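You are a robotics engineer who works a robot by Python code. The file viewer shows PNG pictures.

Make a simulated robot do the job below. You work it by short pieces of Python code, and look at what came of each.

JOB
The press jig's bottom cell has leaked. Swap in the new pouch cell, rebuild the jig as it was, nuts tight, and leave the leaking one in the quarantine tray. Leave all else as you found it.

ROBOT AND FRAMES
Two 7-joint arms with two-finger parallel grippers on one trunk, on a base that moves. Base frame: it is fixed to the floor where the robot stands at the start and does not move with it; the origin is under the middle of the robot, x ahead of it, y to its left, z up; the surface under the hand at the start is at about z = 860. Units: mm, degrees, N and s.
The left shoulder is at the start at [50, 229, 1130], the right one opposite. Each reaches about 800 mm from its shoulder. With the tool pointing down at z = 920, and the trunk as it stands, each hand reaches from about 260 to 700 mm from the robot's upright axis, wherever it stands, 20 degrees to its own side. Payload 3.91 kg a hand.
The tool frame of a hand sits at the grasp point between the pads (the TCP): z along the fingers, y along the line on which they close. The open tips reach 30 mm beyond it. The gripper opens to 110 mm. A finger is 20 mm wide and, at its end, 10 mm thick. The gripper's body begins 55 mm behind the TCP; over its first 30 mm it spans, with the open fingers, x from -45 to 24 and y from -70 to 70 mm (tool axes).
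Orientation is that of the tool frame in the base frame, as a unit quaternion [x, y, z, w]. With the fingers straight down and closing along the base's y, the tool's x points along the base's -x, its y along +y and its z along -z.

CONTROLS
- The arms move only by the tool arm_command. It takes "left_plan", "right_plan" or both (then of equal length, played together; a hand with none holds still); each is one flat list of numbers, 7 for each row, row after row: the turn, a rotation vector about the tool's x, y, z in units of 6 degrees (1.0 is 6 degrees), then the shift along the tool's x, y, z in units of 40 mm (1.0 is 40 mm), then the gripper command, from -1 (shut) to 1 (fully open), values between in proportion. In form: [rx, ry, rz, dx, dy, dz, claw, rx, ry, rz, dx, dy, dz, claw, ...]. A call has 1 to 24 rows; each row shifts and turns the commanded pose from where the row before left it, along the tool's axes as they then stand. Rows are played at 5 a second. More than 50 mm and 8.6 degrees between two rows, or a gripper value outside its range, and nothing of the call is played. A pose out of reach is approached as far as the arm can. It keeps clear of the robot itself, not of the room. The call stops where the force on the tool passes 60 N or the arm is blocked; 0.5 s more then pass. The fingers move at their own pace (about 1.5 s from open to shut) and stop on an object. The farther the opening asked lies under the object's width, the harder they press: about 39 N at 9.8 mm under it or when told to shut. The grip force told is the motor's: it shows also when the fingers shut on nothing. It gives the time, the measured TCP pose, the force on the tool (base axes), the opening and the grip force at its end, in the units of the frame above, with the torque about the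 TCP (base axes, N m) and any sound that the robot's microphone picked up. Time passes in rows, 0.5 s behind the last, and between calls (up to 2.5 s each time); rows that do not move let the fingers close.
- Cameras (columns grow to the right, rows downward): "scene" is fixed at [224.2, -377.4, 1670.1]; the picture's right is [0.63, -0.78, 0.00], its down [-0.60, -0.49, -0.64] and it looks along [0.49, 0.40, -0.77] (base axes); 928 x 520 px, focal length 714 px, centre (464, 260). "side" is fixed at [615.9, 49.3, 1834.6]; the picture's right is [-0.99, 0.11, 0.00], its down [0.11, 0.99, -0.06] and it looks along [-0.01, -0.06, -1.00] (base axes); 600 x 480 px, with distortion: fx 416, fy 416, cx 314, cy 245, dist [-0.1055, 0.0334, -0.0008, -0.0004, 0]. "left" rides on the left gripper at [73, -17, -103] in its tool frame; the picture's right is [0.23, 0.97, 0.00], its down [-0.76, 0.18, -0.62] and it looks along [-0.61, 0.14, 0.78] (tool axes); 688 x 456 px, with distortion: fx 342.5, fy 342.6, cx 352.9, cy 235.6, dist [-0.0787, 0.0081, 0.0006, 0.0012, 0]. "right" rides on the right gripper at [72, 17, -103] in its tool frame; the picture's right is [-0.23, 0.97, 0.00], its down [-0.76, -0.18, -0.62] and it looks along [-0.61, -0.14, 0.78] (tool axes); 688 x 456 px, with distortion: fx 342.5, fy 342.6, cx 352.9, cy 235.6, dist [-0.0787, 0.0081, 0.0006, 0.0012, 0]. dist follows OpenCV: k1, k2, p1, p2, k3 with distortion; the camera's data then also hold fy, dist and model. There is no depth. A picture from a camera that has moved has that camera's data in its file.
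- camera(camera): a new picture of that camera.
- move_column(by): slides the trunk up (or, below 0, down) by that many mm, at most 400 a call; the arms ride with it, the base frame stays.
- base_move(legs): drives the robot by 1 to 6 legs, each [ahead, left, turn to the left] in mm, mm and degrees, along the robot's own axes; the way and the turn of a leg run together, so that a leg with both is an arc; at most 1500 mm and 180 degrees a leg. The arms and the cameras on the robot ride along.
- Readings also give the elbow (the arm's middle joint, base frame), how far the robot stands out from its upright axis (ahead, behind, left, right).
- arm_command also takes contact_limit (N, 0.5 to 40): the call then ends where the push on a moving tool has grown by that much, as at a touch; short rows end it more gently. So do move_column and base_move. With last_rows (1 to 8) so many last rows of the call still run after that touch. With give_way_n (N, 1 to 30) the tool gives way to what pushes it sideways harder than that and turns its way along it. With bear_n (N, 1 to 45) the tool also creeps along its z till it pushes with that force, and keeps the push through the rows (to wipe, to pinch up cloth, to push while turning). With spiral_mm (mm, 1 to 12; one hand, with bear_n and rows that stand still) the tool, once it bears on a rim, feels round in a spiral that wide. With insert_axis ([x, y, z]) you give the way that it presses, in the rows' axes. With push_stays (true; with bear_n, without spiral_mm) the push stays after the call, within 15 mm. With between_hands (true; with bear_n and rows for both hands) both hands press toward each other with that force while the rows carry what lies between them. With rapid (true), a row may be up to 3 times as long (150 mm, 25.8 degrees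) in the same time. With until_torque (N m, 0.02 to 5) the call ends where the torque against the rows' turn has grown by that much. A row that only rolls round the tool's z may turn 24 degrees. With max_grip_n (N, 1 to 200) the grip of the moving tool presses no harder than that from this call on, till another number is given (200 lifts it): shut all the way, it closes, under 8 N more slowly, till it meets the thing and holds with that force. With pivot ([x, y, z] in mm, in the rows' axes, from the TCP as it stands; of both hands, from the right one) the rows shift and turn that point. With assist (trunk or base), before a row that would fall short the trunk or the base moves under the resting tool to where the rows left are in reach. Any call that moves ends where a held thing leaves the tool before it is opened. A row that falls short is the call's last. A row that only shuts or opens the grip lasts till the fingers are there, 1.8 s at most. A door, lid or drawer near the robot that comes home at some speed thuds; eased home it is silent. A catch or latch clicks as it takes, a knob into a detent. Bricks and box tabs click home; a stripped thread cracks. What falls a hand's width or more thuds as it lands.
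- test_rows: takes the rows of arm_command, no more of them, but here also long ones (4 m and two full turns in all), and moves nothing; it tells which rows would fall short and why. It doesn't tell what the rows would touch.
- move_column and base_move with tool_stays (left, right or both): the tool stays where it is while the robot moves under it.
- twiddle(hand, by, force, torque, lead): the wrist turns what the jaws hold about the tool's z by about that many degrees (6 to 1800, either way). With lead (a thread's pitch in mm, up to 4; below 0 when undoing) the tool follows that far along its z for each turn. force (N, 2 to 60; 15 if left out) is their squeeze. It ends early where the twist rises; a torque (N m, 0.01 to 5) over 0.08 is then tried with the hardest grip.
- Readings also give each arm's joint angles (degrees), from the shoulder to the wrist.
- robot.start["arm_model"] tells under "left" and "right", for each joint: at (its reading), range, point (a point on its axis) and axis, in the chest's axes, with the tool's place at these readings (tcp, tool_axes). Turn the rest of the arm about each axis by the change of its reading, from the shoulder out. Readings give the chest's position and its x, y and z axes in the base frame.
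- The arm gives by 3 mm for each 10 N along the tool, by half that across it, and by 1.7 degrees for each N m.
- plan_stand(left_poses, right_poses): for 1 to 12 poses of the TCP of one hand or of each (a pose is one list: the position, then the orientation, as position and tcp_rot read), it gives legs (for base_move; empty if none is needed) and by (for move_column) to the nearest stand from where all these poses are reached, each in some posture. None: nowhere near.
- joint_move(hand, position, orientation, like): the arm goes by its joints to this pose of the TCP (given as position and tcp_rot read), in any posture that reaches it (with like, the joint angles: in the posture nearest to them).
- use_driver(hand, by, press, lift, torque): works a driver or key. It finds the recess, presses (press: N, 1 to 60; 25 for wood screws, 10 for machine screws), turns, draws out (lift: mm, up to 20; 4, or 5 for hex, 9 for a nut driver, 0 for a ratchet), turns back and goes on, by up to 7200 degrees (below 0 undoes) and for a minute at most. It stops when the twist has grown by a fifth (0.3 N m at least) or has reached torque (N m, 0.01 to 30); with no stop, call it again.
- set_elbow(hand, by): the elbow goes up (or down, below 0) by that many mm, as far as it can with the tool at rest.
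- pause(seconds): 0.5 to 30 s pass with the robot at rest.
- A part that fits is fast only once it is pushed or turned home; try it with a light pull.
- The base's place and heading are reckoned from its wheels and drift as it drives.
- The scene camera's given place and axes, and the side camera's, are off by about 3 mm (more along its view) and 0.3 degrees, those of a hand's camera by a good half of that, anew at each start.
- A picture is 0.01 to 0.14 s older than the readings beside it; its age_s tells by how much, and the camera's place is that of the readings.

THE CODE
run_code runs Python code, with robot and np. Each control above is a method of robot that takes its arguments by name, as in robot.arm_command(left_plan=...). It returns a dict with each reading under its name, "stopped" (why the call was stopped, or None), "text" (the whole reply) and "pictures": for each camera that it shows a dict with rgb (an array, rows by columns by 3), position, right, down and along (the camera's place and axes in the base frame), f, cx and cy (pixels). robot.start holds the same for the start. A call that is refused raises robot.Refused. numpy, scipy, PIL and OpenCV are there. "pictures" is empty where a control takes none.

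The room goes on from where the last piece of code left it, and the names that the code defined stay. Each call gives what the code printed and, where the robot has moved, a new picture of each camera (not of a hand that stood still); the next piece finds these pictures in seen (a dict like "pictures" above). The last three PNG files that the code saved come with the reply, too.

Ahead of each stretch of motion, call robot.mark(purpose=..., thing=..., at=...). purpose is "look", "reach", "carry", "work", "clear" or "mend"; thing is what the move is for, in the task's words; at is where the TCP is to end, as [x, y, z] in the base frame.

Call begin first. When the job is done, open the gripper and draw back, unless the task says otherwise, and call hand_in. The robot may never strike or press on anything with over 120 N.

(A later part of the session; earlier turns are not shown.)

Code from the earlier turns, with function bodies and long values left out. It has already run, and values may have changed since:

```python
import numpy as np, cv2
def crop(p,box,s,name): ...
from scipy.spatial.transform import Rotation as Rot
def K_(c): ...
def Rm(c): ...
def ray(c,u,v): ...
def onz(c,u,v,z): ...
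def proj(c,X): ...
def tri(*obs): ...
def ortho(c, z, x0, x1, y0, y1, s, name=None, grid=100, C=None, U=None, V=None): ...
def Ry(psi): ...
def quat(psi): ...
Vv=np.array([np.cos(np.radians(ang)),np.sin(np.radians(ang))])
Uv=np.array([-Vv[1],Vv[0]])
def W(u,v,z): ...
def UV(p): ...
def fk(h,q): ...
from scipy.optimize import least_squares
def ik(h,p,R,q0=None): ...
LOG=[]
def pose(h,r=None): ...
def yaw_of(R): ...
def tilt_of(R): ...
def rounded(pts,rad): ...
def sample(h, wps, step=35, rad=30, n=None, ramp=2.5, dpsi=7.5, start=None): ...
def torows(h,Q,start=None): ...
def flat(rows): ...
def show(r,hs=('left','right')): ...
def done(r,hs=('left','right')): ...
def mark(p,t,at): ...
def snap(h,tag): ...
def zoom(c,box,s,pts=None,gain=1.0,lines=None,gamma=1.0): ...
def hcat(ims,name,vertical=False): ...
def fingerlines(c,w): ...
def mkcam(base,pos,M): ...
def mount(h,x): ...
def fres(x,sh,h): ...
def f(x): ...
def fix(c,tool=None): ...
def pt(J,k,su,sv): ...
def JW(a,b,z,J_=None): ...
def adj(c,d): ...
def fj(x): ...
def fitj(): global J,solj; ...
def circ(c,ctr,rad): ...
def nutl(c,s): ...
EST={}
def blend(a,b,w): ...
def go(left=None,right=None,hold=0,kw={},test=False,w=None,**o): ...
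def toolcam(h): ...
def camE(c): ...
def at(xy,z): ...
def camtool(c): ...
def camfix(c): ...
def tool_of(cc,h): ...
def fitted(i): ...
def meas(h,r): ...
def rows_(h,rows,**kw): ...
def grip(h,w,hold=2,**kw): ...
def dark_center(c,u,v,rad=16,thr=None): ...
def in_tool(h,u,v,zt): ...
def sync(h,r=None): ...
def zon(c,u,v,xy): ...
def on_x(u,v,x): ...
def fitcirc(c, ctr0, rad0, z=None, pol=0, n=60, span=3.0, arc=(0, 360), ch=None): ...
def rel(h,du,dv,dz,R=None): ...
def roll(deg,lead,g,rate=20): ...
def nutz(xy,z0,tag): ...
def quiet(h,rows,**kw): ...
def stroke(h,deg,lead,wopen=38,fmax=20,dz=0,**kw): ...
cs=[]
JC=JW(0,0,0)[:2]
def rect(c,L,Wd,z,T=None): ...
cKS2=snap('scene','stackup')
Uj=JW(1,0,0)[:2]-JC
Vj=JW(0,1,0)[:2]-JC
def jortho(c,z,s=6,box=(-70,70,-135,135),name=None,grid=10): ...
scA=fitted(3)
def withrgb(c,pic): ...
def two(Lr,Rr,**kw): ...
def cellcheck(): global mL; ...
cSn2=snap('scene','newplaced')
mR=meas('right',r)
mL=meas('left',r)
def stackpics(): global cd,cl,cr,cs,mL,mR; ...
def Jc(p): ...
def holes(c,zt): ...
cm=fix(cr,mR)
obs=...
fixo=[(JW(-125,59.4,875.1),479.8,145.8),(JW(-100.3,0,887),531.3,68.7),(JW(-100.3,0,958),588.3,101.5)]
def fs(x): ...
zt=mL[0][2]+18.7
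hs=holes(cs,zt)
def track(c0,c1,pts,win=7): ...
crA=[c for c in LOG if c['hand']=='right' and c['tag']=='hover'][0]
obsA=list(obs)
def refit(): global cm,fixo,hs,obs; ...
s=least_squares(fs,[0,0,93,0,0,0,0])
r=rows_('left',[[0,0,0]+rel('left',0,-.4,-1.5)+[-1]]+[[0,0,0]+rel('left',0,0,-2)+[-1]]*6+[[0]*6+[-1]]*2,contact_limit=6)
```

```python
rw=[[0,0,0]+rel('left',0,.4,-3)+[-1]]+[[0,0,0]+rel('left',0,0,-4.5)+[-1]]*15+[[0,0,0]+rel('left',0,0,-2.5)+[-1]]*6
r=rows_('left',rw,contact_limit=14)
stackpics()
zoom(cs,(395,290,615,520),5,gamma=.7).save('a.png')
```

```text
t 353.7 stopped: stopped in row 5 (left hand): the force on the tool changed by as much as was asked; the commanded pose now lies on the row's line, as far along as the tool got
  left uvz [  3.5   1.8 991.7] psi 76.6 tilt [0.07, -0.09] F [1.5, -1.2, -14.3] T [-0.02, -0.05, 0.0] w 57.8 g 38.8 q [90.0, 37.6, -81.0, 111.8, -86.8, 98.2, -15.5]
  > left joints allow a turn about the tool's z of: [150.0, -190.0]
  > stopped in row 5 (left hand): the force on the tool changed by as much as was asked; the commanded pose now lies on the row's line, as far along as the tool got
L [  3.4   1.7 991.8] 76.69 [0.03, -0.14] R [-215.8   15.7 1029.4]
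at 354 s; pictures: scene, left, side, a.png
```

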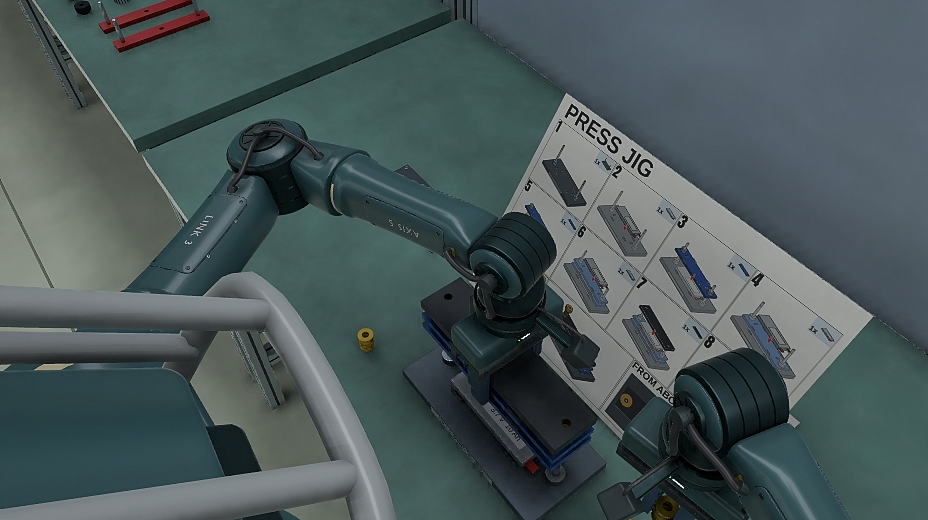

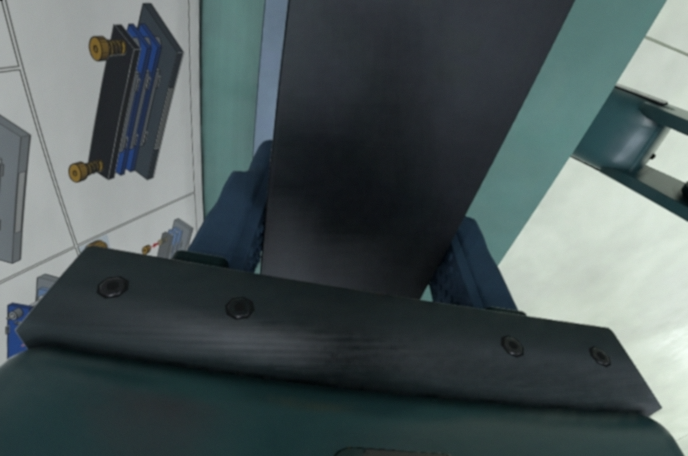

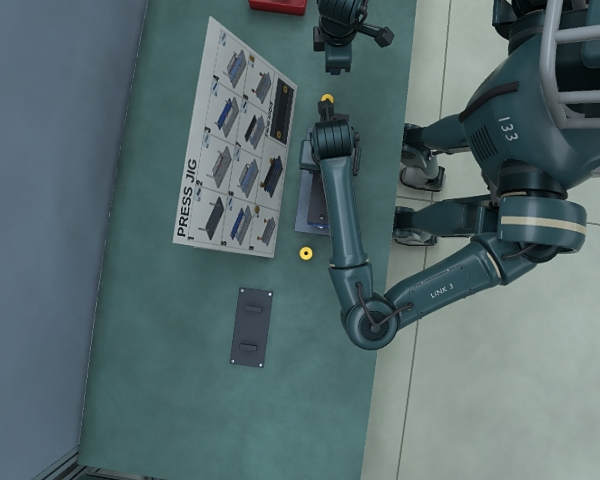

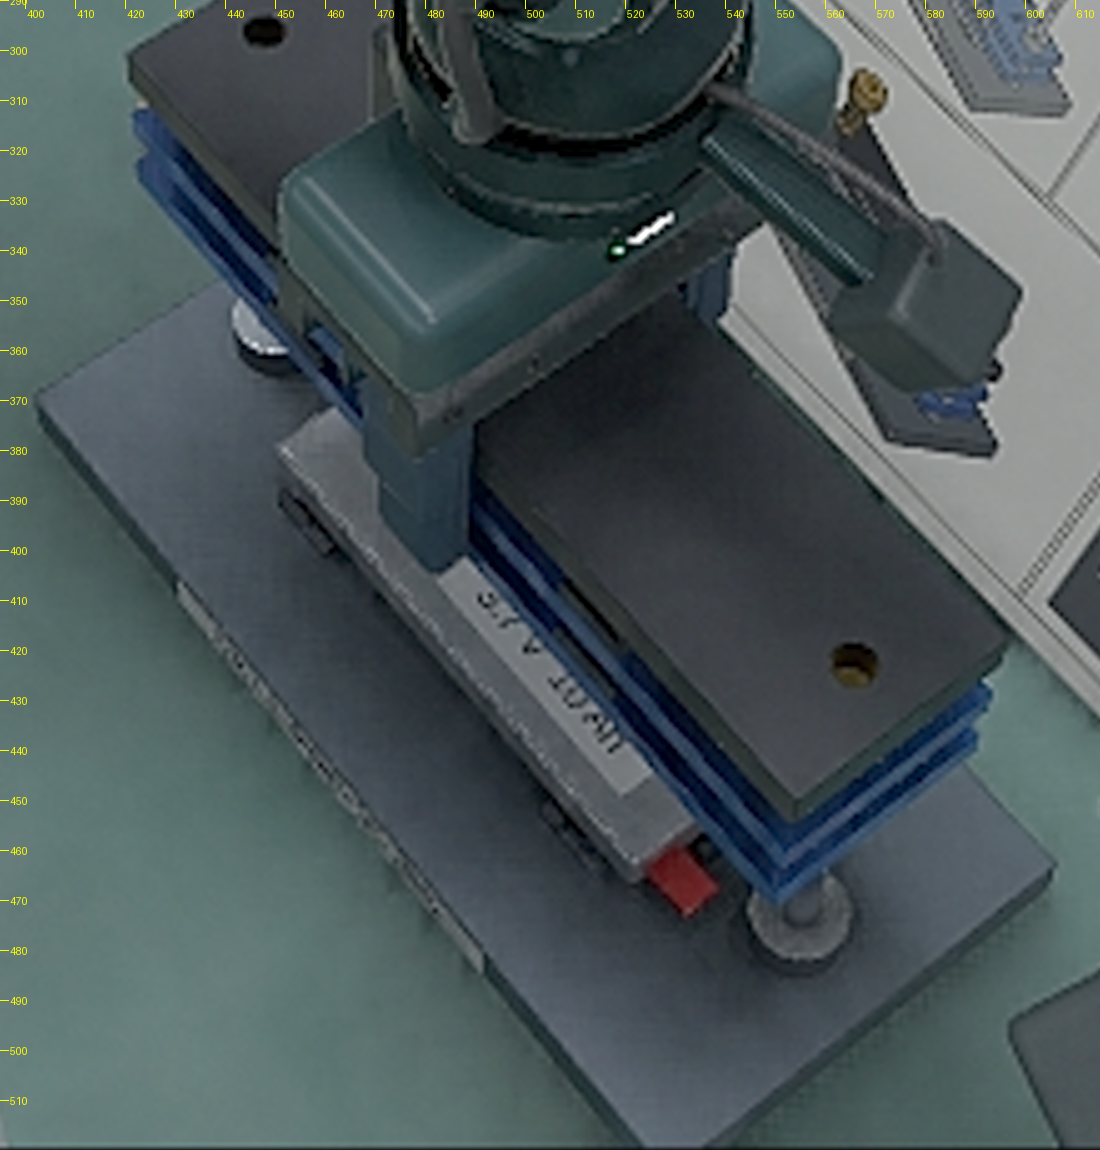

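```python
zt=mL[0][2]+18.7
hs=holes(cs,zt);print(np.round(hs,2).tolist(),[np.round(Jc(onz(scA,u,v,zt)),2).tolist() for u,v in hs])
rp=robot.pause(seconds=0.6);print(rp['left_mean force'],rp['left_ft_torque']);F=np.array(rp['left_mean force']);print('Fu,Fv',F[:2]@Uv,F[:2]@Vv)
hcat([zoom(cr,(530,30,688,120),8,gamma=.6),zoom(cr,(530,145,688,225),8,gamma=.6)],'a.png',True)
hcat([zoom(cs,(435,283,460,308),20,gamma=.5),zoom(cs,(553,410,578,435),20,gamma=.5)],'b.png')
```

```text
[[447.7, 296.36], [566.05, 421.55]] [[99.94, -1.06, 1010.51], [-99.68, 0.01, 1010.51]]
[1.73, -0.42, -14.95] [-0.05, -0.08, -0.01]
Fu,Fv -0.0045348870963077895 1.7802470151074608
at 354 s; pictures: scene, side, a.png, b.png
```

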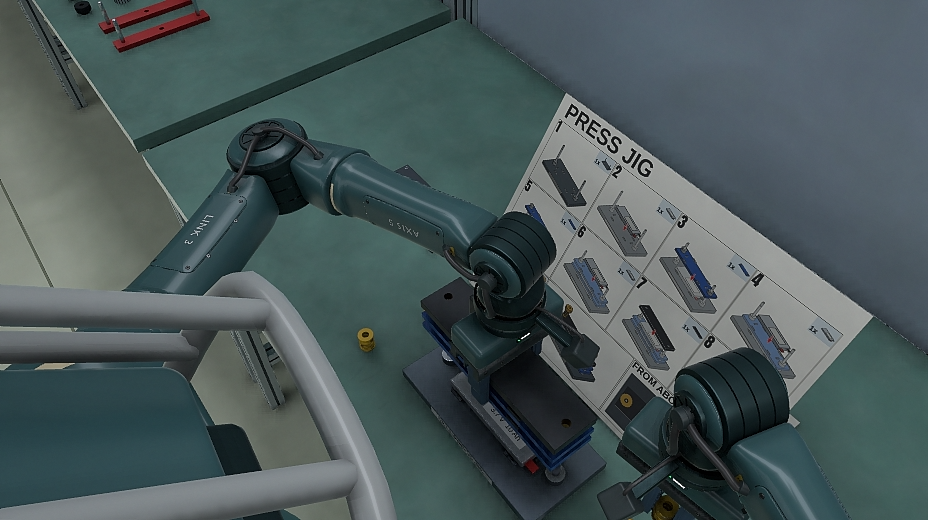

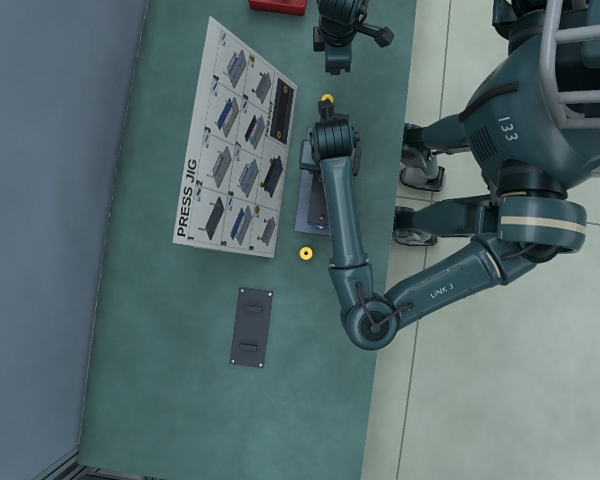

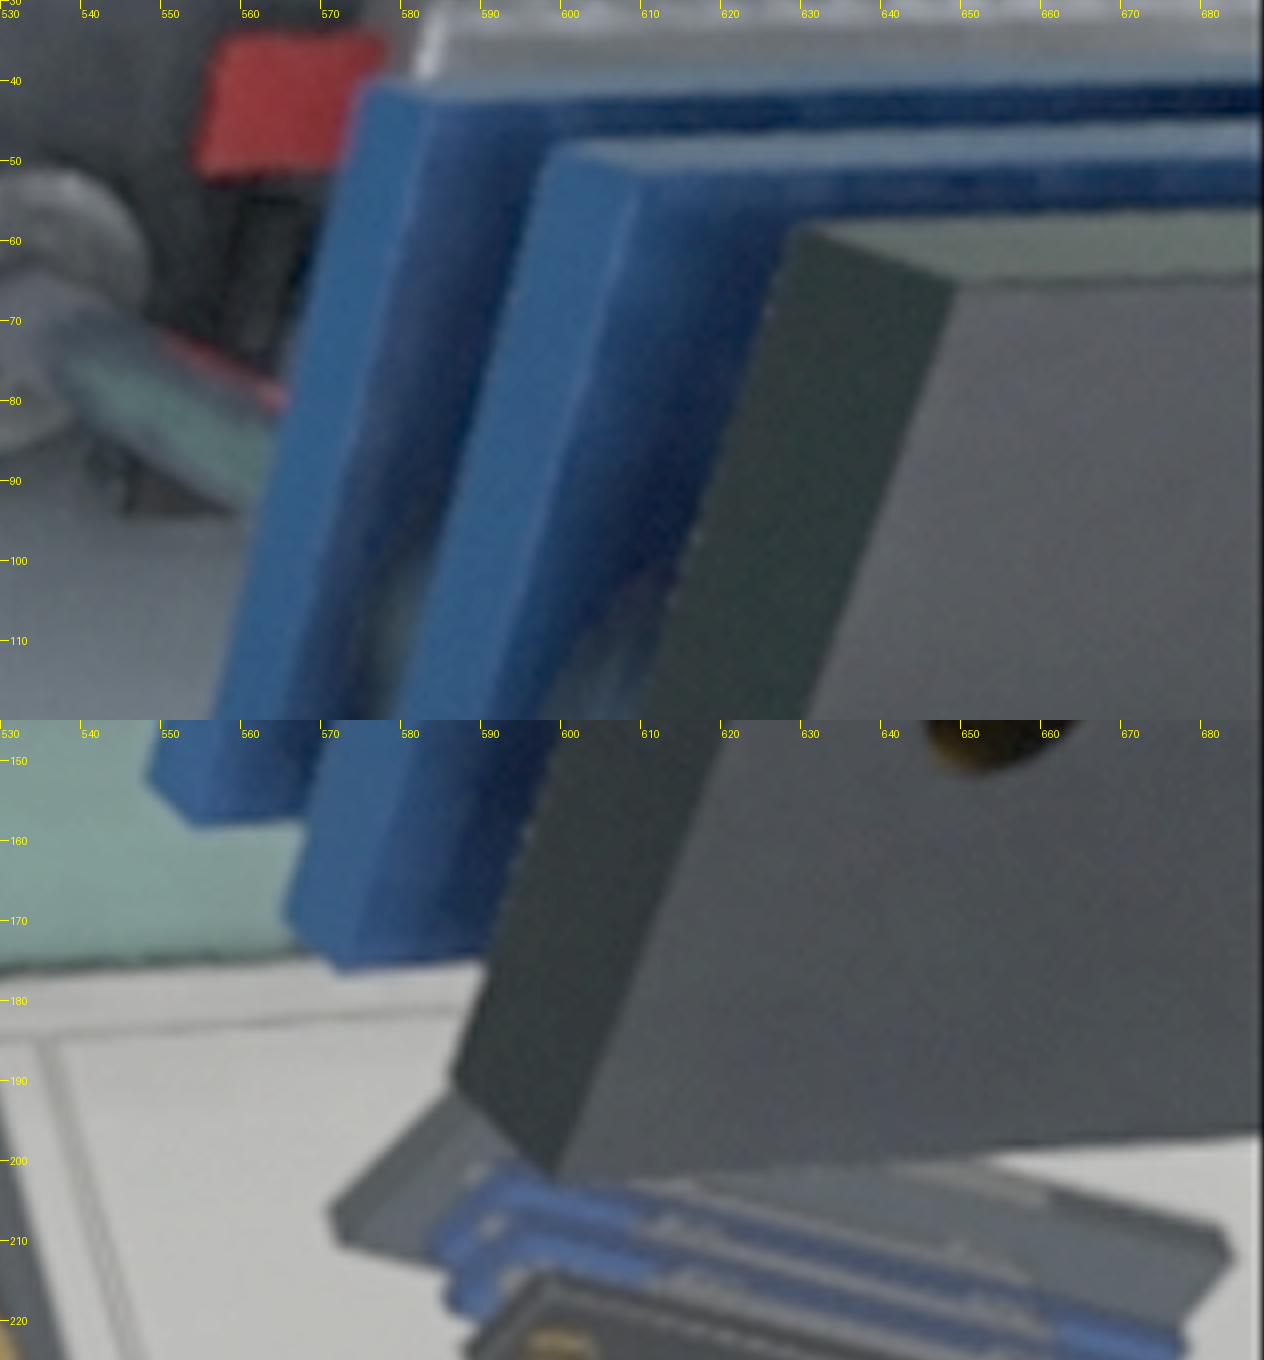

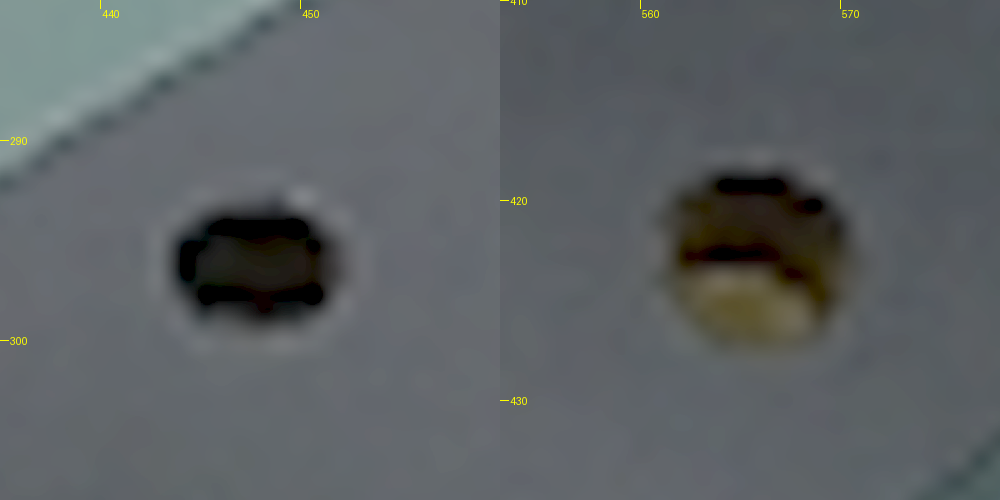

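```python
EST['left']=(mL[0],mL[1])
r=rows_('left',[[0,0,0]+rel('left',0.1,.7,0)+[-1]]+[[0]*6+[-1]]*2)
F=np.array(r['left_mean force']);print('Fu,Fv,Fz',F[:2]@Uv,F[:2]@Vv,F[2])
stackpics();zt=mL[0][2]+18.7
def holes(c,zt):
    cc=withrgb(scA,c);out=[]
    for s in(1,-1):
        b,rb=fitcirc(cc,JW(s*100.3,0,zt),4.8,span=2.5,ch=[0,0,1],pol=1);out.append(np.r_[Jc(b)[:2],rb])
    return np.round(out,2).tolist()
print(holes(cs,zt))
for c,z in ((cKS2,1041.8),):print(holes(c,z))
```

```text
t 354.9 stopped: None
  left uvz [  1.3   1.5 992.6] psi 76.8 tilt [0.16, -0.02] F [0.7, 0.0, -13.0] T [-0.02, 0.01, 0.05] w 57.8 g 38.4 q [90.0, 37.5, -80.9, 111.7, -86.7, 98.3, -15.4]
  > left joints allow a turn about the tool's z of: [150.0, -190.0]
Fu,Fv,Fz 0.3458658774163648 1.1407790298033216 -13.73
L [  2.    1.2 993. ] 76.59 [0.06, -0.12] R [-215.7   15.5 1029.3]
[[99.31, -0.96, 4.93], [-101.39, -1.25, 4.96]]
[[98.92, 0.48, 4.75], [-100.48, 1.95, 4.91]]
at 355 s; pictures: scene, side
```

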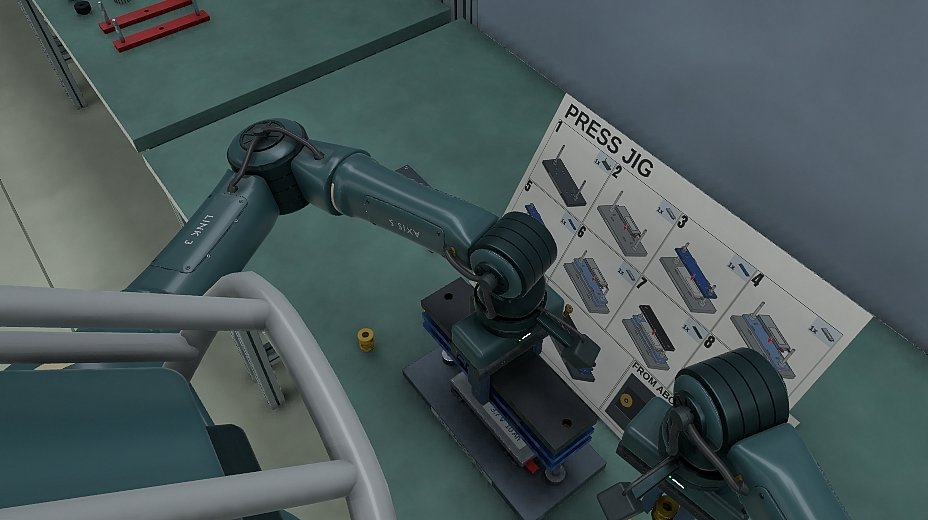

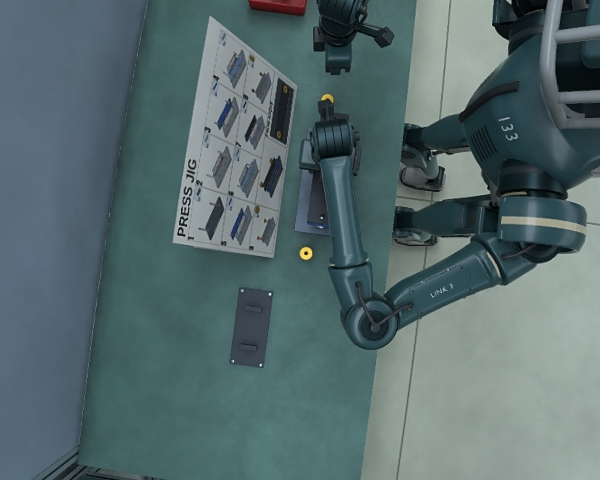

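```python
rw=[[0,0,0]+rel('left',.3,.8,0)+[-1]]+[[0,0,0]+rel('left',0,0,-1.5)+[-1]]*3+[[0,0,0]+rel('left',0,0,-3)+[-1]]*8+[[0]*6+[-1]]*2
r=rows_('left',rw,contact_limit=10)
F=np.array(r.get('left_mean force',r['left_force']));print('Fu,Fv,Fz',F[:2]@Uv,F[:2]@Vv,F[2])
stackpics();zt=mL[0][2]+18.7;print(holes(cs,zt))
```

```text
t 358.2 stopped: stopped in row 14 (left hand): the force on the tool changed by as much as was asked; the commanded pose now lies on the row's line, as far along as the tool got
  left uvz [  2.6   2.5 967.7] psi 76.8 tilt [-0.34, -0.86] F [-2.1, 0.9, -12.3] T [0.01, 0.06, 0.0] w 57.8 g 38.8 q [87.2, 38.2, -82.2, 111.8, -89.4, 95.6, -16.3]
  > left joints allow a turn about the tool's z of: [150.0, -180.0]
  > stopped in row 14 (left hand): the force on the tool changed by as much as was asked; the commanded pose now lies on the row's line, as far along as the tool got
Fu,Fv,Fz 1.4602928464440599 -3.1273063173639235 -4.83
L [  3.4   2.6 967.8] 76.55 [-0.4, -0.86] R [-215.9   15.3 1029.5]
[[99.02, -0.49, 2.97], [-98.29, 2.81, 5.11]]
at 358 s; pictures: scene, left, side
```

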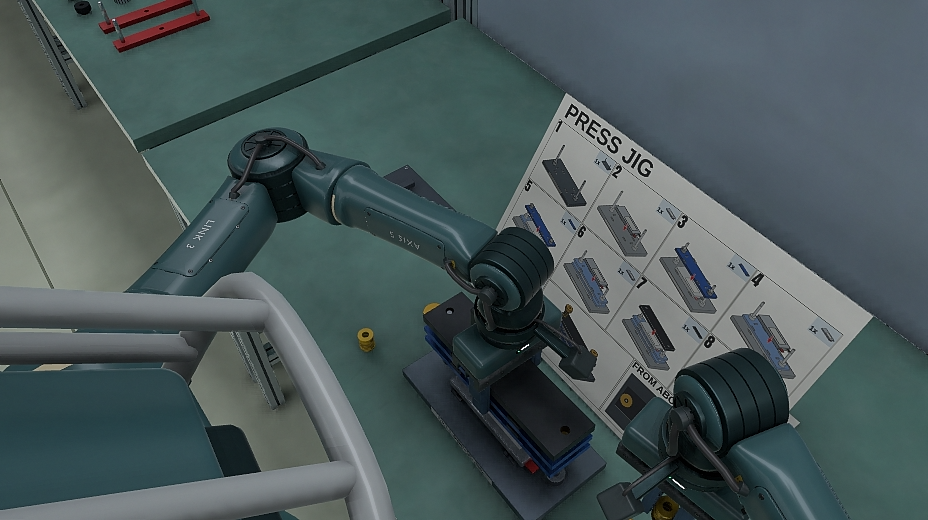

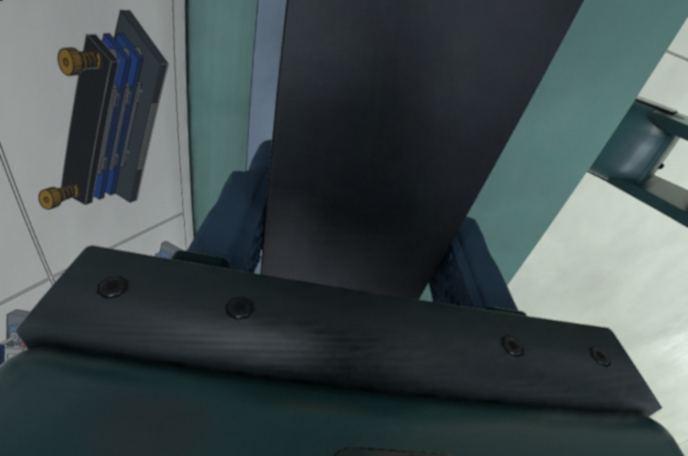

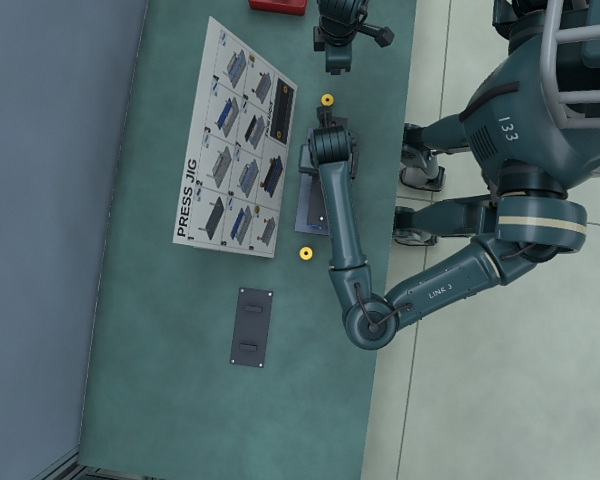

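```python
zoom(cr,(490,0,688,230),5,gamma=.6).save('a.png')
hcat([zoom(cs,(412,285,482,365),10,gamma=.55),zoom(cs,(525,405,605,490),10,gamma=.55)],'b.png')
hov=[c for c in LOG if c['hand']=='left' and c['tag']=='hover']
def plate_in_tool(c):
    g=c['rgb'].astype(np.float32).mean(2);out=[]
    for row in (10,60,120,180):
        pr=np.gradient(cv2.GaussianBlur(g,(0,0),1)[row]);x0=int(577-0.53*row)-12;k=x0+np.argmax(pr[x0:x0+26]);out.append(k+(pr[k-1]-pr[k+1])/2/(pr[k-1]-2*pr[k]+pr[k+1]))
    return np.round(out,1).tolist()
for c in hov: print(plate_in_tool(c))
```

```text
[569.9, 544.8, 514.3, 483.1]
[569.9, 544.8, 514.3, 483.1]
[569.8, 544.7, 514.2, 482.9]
[569.8, 544.7, 514.2, 482.9]
[578.0, 551.4, 518.9, 485.8]
at 358 s; pictures: a.png, b.png
```

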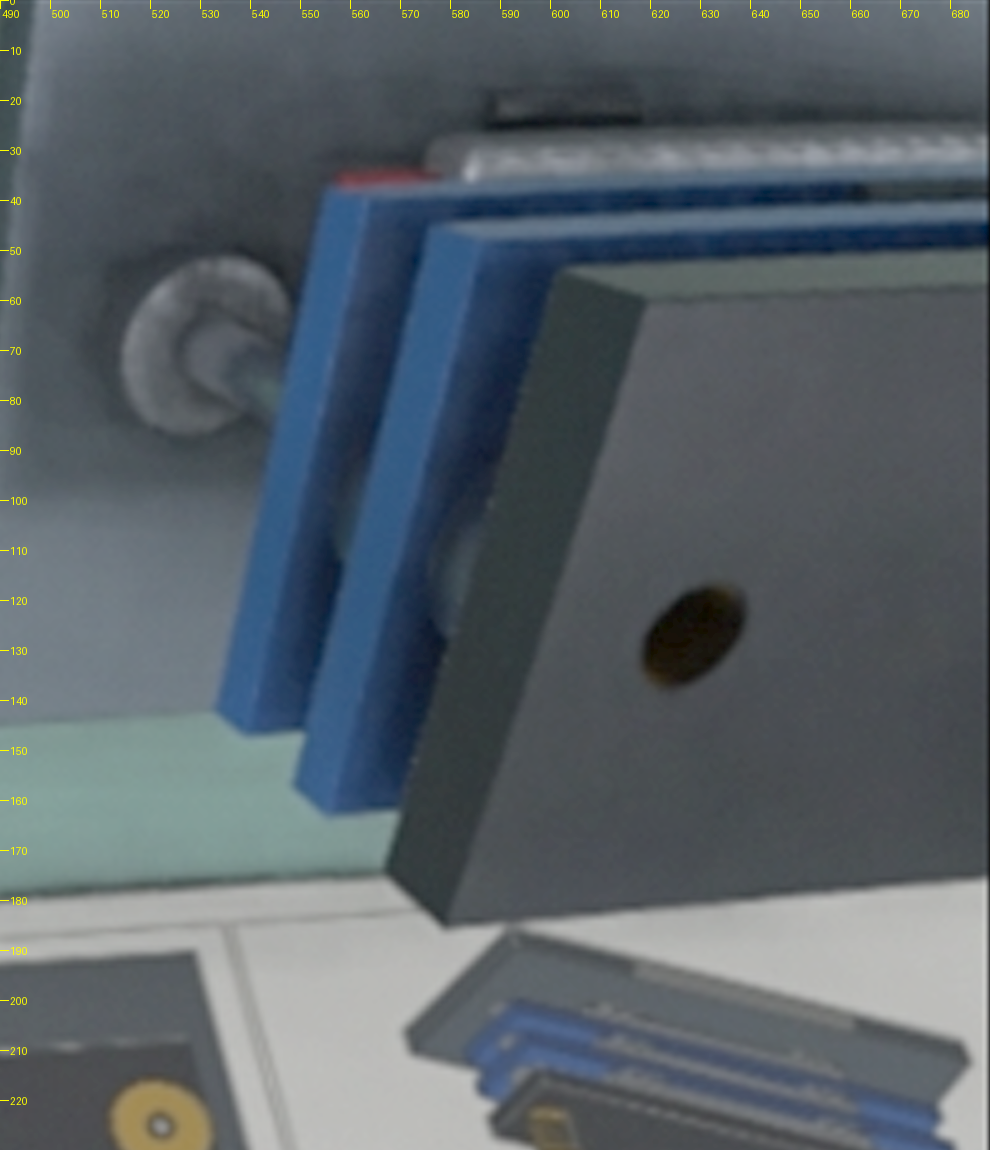

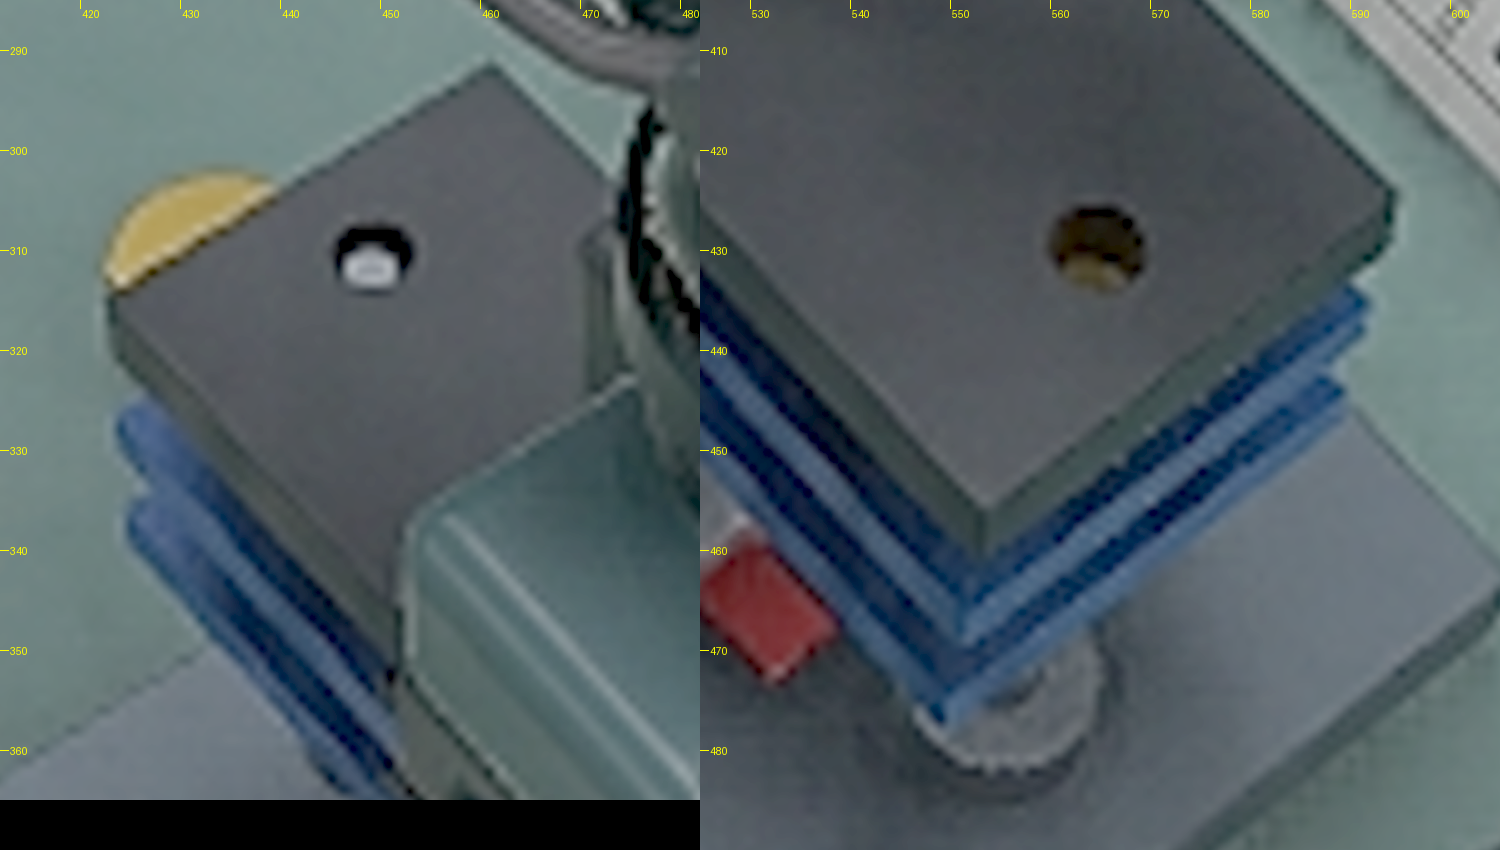

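```python
def fitstack(oR,oS,zg):
    lay={'z1b':0,'z1t':0,'z2b':1,'z2t':1,'ztb':2,'ztt':2}
    def T(x,k,su,sv):
        a,b=(su*115,sv*28.65) if sv else (su*100.2,0)
        i=lay[k];du=x[4+i];pit=x[3]+x[7+i]
        h=J[k]-914
        return JW(du+a*np.cos(pit)-h*np.sin(pit)+b*x[2],x[0]+b-a*x[2]+h*x[10],914+x[1]+h*np.cos(pit)+a*np.sin(pit))
    def f(x):
        cc=adj(cm,np.r_[x[11:14],0,0,0])
        r1=(proj(cc,[T(x,*o[:3]) for o in oR])-np.array([o[3:] for o in oR])).ravel()/.6
        r2=((proj(cc,[o[0] for o in fixo])-np.array([o[1:] for o in fixo]))/np.array([[.5,.5],[.5,.5],[8,3]])).ravel()
        r3=(proj(scA,[T(x,*o[:3]) for o in oS])-np.array([o[3:] for o in oS])).ravel()/.4
        return np.r_[r1,r2,r3,x[11:14]/.7,x[7:10]/.004,x[10]/.005]
    s=least_squares(f,np.r_[0,zg,np.zeros(12)]);x=s.x
    print('dz %.2f dv %.2f yaw %.2f pitch %.2f'%(x[1],x[0],np.degrees(x[2]),np.degrees(x[3])),'du',np.round(x[4:7],2).tolist(),'dpitch',np.round(np.degrees(x[7:10]),2).tolist(),'rms',np.sqrt(np.mean(s.fun**2)))
    for k in lay: print(k,np.round(Jc(T(x,k,1,0)),2).tolist(),np.round(Jc(T(x,k,-1,0)),2).tolist())
    return x
oR=[('z1b',-1,-1,555.5,36.8),('z1t',-1,-1,563.5,39.3),('z1b',-1,1,532.7,142),('z1t',-1,1,539.3,147.3),('z2b',-1,-1,576,45),('z2t',-1,-1,586.7,48),('z2b',-1,1,548.2,157),('z2t',-1,1,555.5,163.2),('ztb',-1,-1,602.3,53.5),('ztt',-1,-1,619.5,60),('ztb',-1,1,566.5,174.3),('ztt',-1,1,579.3,185.8),('ztt',-1,0,628.7,127)]
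oS=[('ztt',1,-1,422.5,314.3),('ztt',1,1,461.3,291),('ztt',-1,-1,553.5,455.7),('ztt',-1,1,594.8,424.3),('ztt',1,0,449.3,310.7),('ztt',-1,0,564.7,429.8),('z2t',1,-1,423.5,326.5),('z1t',1,-1,424.3,336.5),('z1b',-1,-1,549,477.5),('z2b',-1,-1,551.7,469.5)]
x=fitstack(oR,oS,47)
print('previous stop')
x=fitstack([('z1b',-1,-1,575.7,40),('z1t',-1,-1,584.7,42.7),('z1b',-1,1,547.8,152.3),('z1t',-1,1,554.5,158.7),('z2b',-1,-1,599.3,47.7),('z2t',-1,-1,610.7,52),('z2b',-1,1,564.8,169.7),('z2t',-1,1,572.3,176.8),('ztb',-1,-1,629,58),('ztt',-1,-1,649.7,65.7),('ztb',-1,1,585.7,190.5),('ztt',-1,1,599.3,202.7)],
 [('ztt',1,0,447.7,296.36),('ztt',-1,0,565.7,423),('ztt',1,-1,420.5,301.5),('ztt',-1,-1,554,449)],71)
```

```text
dz 45.73 dv 0.97 yaw -0.02 pitch -3.11 du [0.83, -0.03, -0.59] dpitch [0.04, -0.07, 0.03] rms 0.6109427743040888
z1b [99.5, 0.79, 928.49] [-100.61, 0.71, 939.22]
z1t [99.92, 0.86, 936.41] [-100.19, 0.77, 947.15]
z2b [99.69, 0.96, 948.37] [-100.4, 0.88, 959.5]
z2t [100.12, 1.03, 956.1] [-99.97, 0.95, 967.24]
ztb [100.24, 1.14, 968.73] [-99.87, 1.06, 979.53]
ztt [100.85, 1.24, 979.91] [-99.26, 1.15, 990.7]
previous stop
dz 69.21 dv -0.57 yaw -0.04 pitch -0.31 du [0.49, 0.05, 0.05] dpitch [0.02, -0.05, 0.03] rms 0.6572778665236301
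z1b [100.56, -0.56, 956.79] [-99.84, -0.69, 957.8]
z1t [100.6, -0.55, 964.72] [-99.8, -0.68, 965.74]
z2b [100.21, -0.52, 976.77] [-100.18, -0.65, 978.04]
z2t [100.26, -0.5, 984.51] [-100.13, -0.63, 985.79]
ztb [100.32, -0.48, 997.14] [-100.08, -0.61, 998.12]
ztt [100.37, -0.45, 1008.33] [-100.02, -0.58, 1009.3]
at 358 s; pictures: none, as the robot has not moved
```

```python
mark('mend','plates and good cells',at(JC,921))
EST['left']=(mL[0],mL[1])
r=rows_('left',[[0,0,0]+rel('left',-.15,-.6,0)+[-1]]*2+[[0]*6+[-1]]*3)
F=np.array(r['left_mean force']);print('Fu,Fv,Fz',F[:2]@Uv,F[:2]@Vv,F[2])
crB,csB=cr,cs;oRB,oSB=oR,oS
stackpics()
def retrack():
    p1=track(crB,cr,[o[3:] for o in oRB],5);p2=track(csB,cs,[o[3:] for o in oSB],4)
    print((p1-np.array([o[3:] for o in oRB])).tolist().__len__(),np.round(np.median(p1-np.array([o[3:] for o in oRB]),0),2).tolist())
    return fitstack([o[:3]+tuple(q) for o,q in zip(oRB,p1)],[o[:3]+tuple(q) for o,q in zip(oSB,p2)],45)
x=retrack()
```

```text
t 359.3 stopped: None
  left uvz [  1.6   0.1 967.8] psi 76.8 tilt [-0.34, -0.86] F [-0.1, -0.7, -14.3] T [0.0, -0.01, 0.04] w 57.8 g 39.6 q [87.1, 38.3, -82.2, 112.3, -89.5, 95.5, -16.0]
  > left joints allow a turn about the tool's z of: [150.0, -180.0]
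Fu,Fv,Fz 0.33529382595244395 0.1971751766277192 -14.11
L [  2.4   0.5 967.4] 76.72 [-0.41, -0.9] R [-215.7   15.6 1029.4]
13 [0.73, -2.51]
dz 46.01 dv -0.31 yaw -0.06 pitch -3.22 du [0.54, -0.17, -0.78] dpitch [-0.13, 0.09, 0.05] rms 0.8207340108907673
z1b [99.06, -0.32, 928.27] [-101.0, -0.54, 940.01]
z1t [99.52, -0.28, 936.2] [-100.54, -0.5, 947.93]
z2b [99.56, -0.22, 948.74] [-100.54, -0.45, 959.69]
z2t [99.98, -0.19, 956.47] [-100.12, -0.41, 967.42]
ztb [100.06, -0.13, 968.86] [-100.03, -0.35, 979.96]
ztt [100.68, -0.07, 980.03] [-99.41, -0.3, 991.13]
at 359 s; pictures: scene, side
```

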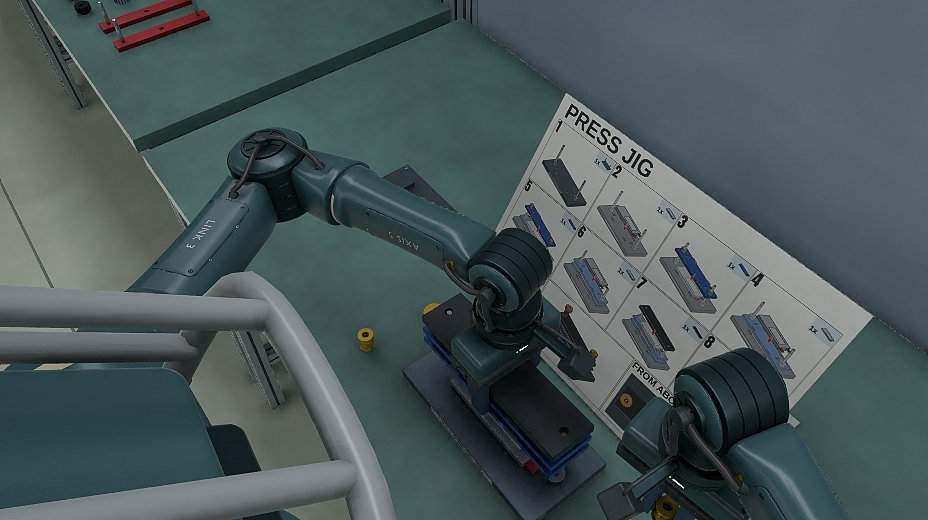

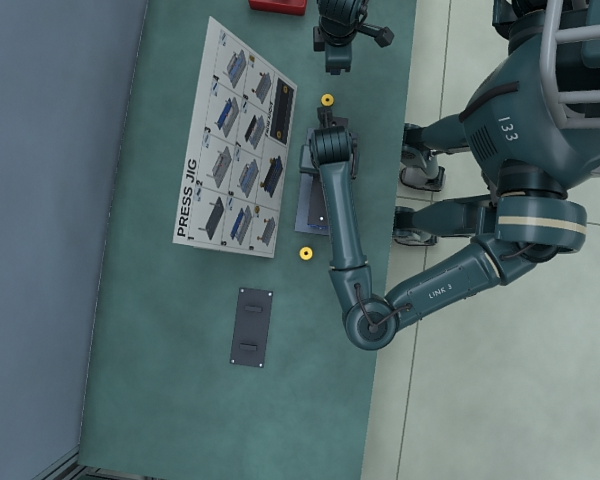

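```python
Rl=mL[1];EST['left']=(mL[0],Rl)
wv=Rl.T@np.r_[Vv,0]
rw=[list(wv*2.6/6/6)+rel('left',-.2/6,0,-4/6)+[-1]]*6+[[0]*6+[-1]]*2
r=rows_('left',rw,contact_limit=5)
F=np.array(r.get('left_mean force',r['left_force']));print('Fu,Fv,Fz',F[:2]@Uv,F[:2]@Vv,F[2])
stackpics()
zoom(cr,(490,0,688,230),5,gamma=.6).save('a.png')
hcat([zoom(cs,(412,285,482,365),10,gamma=.55),zoom(cs,(525,405,605,490),10,gamma=.55)],'b.png')
```

```text
t 360.8 stopped: stopped in row 5 (left hand): the force on the tool changed by as much as was asked; the commanded pose now lies on the row's line, as far along as the tool got
  left uvz [  2.2   1.7 967.1] psi 76.8 tilt [0.06, 0.48] F [-0.6, -0.1, -14.3] T [-0.05, 0.03, -0.02] w 57.8 g 38.9 q [87.5, 37.4, -82.8, 111.8, -89.9, 96.6, -15.6]
  > left joints allow a turn about the tool's z of: [150.0, -180.0]
  > stopped in row 5 (left hand): the force on the tool changed by as much as was asked; the commanded pose now lies on the row's line, as far along as the tool got
Fu,Fv,Fz -0.2373042103533109 -0.5600774158530154 -14.3
L [  3.1   1.3 967. ] 76.67 [-0.01, 0.65] R [-215.7   15.5 1029.4]
at 361 s; pictures: scene, side, a.png, b.png
```

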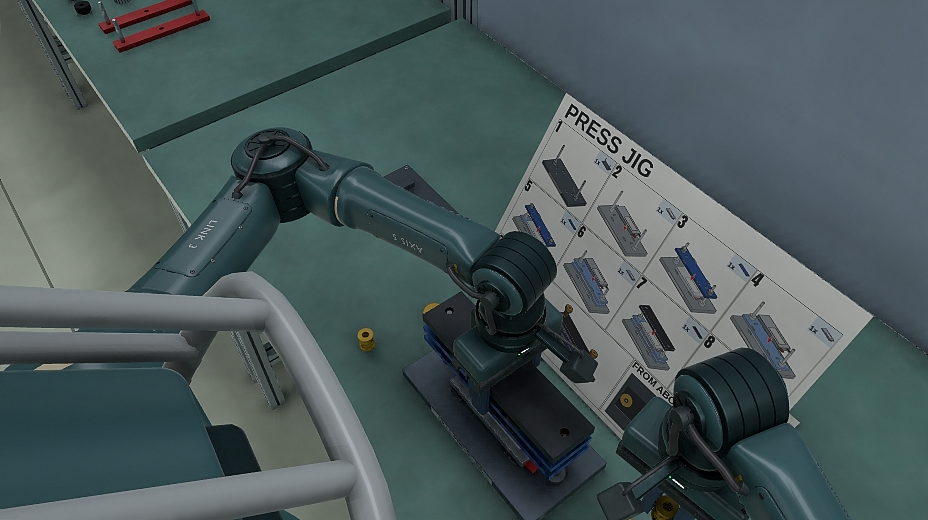

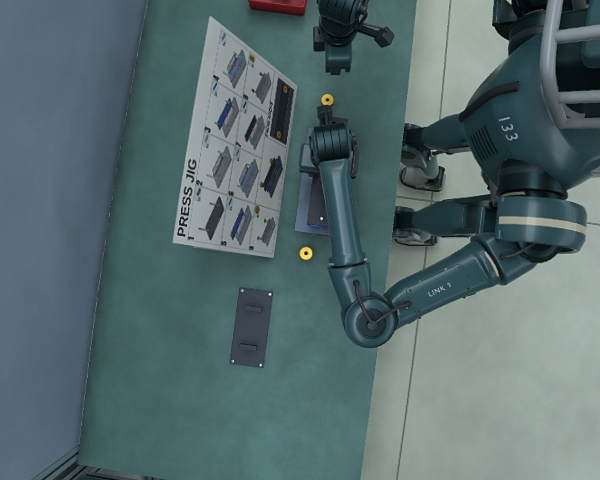

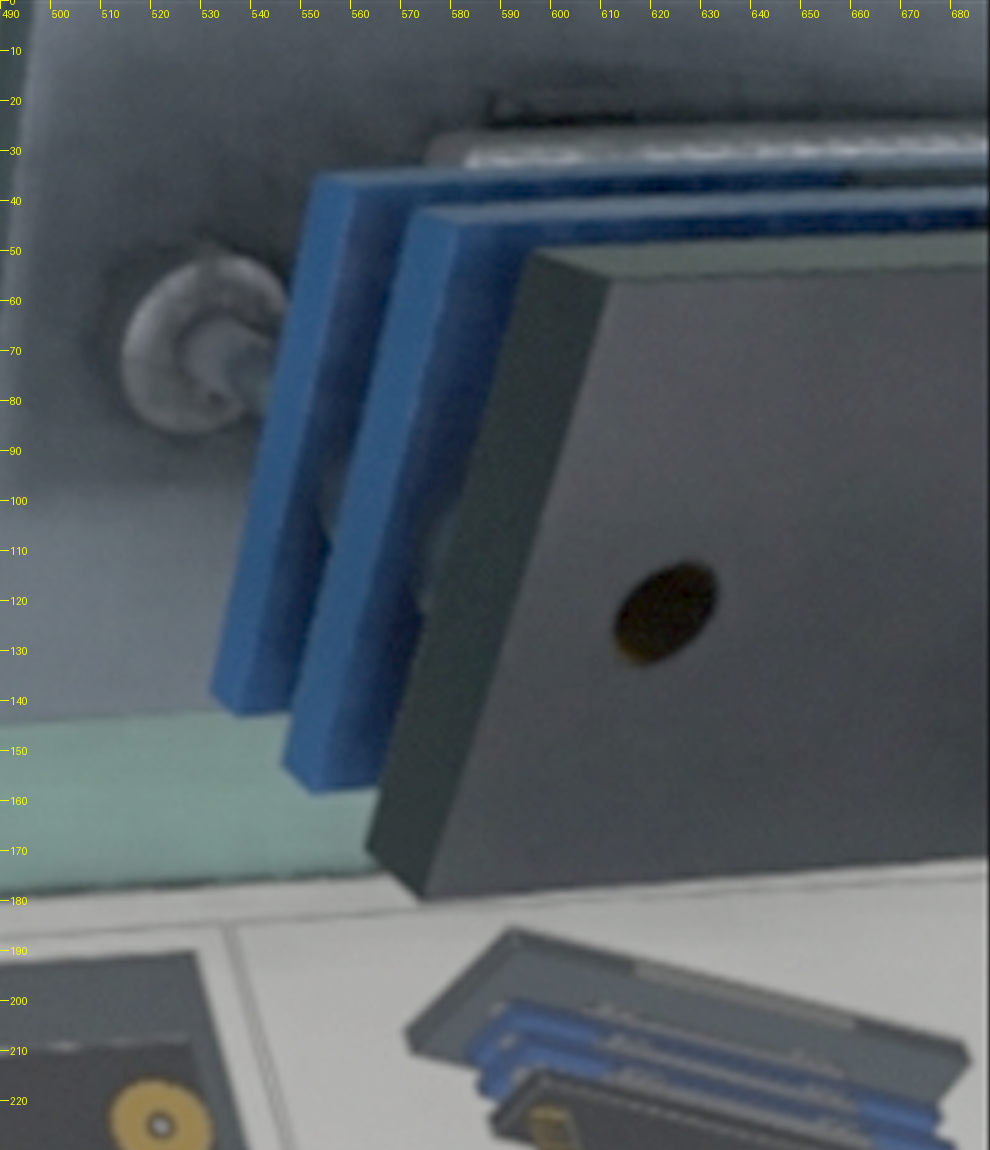

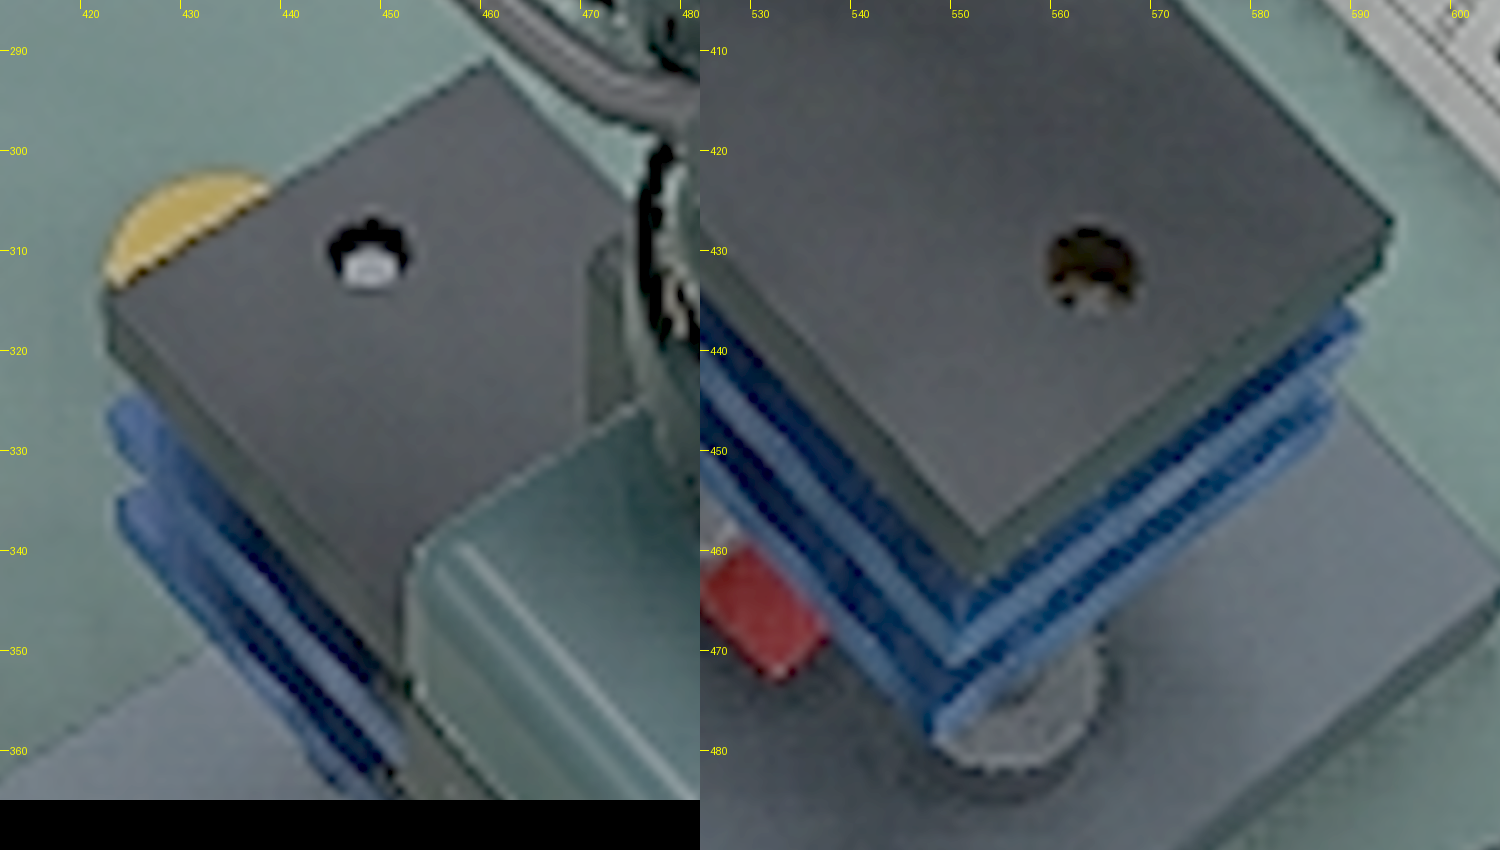

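```python
oR=[('z1b',-1,-1,553.3,34),('z1t',-1,-1,561,36.7),('z1b',-1,1,531.5,138.5),('z1t',-1,1,537.7,143.6),('z2b',-1,-1,573,41.5),('z2t',-1,-1,583,44.7),('z2b',-1,1,546,153),('z2t',-1,1,552.8,159.3),('ztb',-1,-1,596.7,49.3),('ztt',-1,-1,612.7,55.7),('ztb',-1,1,562.5,169.5),('ztt',-1,1,574.3,180.6),('ztt',-1,0,623,122.5)]
oS=[('ztt',1,-1,422.2,313.8),('ztt',1,1,461,290.7),('ztt',-1,-1,553.3,458.5),('ztt',-1,1,594.5,427),('ztt',1,0,448.8,310.4),('ztt',-1,0,564.2,432.1),('z1b',-1,-1,548.3,479.5),('z2b',-1,-1,550.5,471.7)]
x=fitstack(oR,oS,45)
```

```text
dz 45.48 dv 0.06 yaw -0.04 pitch -1.58 du [0.57, -0.18, -0.91] dpitch [0.11, -0.14, 0.03] rms 0.46643664980926597
z1b [100.07, -0.01, 931.0] [-100.27, -0.15, 936.16]
z1t [100.27, 0.03, 938.93] [-100.06, -0.11, 944.09]
z2b [99.8, 0.1, 950.68] [-100.5, -0.04, 956.69]
z2t [100.04, 0.14, 958.42] [-100.27, 0.0, 964.43]
ztb [99.65, 0.21, 971.2] [-100.68, 0.07, 976.6]
ztt [99.95, 0.27, 982.38] [-100.38, 0.13, 987.79]
at 361 s; pictures: none, as the robot has not moved
```

```python
mark('carry','plates and good cells',at(JC,921))
Rl=mL[1];EST['left']=(mL[0],Rl);wv=Rl.T@np.r_[Vv,0]
rw=[[0,0,0]+rel('left',0,0,-2)+[-1]]*4
for k in range(10):
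    Rk=Rot.from_rotvec(np.r_[Vv,0]*np.radians(.1*k)).as_matrix()@Rl
    rw.append(list(wv*.1/6)+rel('left',0,0,-3,Rk)+[-1])
rw+=[[0]*6+[-1]]*2
r=rows_('left',rw,contact_limit=12)
F=np.array(r.get('left_mean force',r['left_force']));print('Fu,Fv,Fz',F[:2]@Uv,F[:2]@Vv,F[2])
stackpics()
zoom(cr,(470,0,688,200),5,gamma=.6).save('a.png')
hcat([zoom(cs,(412,295,482,375),10,gamma=.55),zoom(cs,(525,425,605,505),10,gamma=.55)],'b.png')
```

```text
t 364.2 stopped: None
  left uvz [  1.2   0.7 927.2] psi 76.7 tilt [0.39, 1.91] F [0.1, 1.3, -12.0] T [-0.22, 0.04, -0.06] w 57.8 g 39.2 q [83.9, 36.8, -85.9, 111.6, -94.8, 94.1, -15.3]
  > left joints allow a turn about the tool's z of: [150.0, -190.0]
Fu,Fv,Fz -1.2682490447036625 1.7853975357348981 -12.29
L [  2.4   0.4 927.4] 76.72 [0.25, 1.98] R [-215.6   15.4 1029.4]
at 364 s; pictures: scene, left, side, a.png, b.png
```

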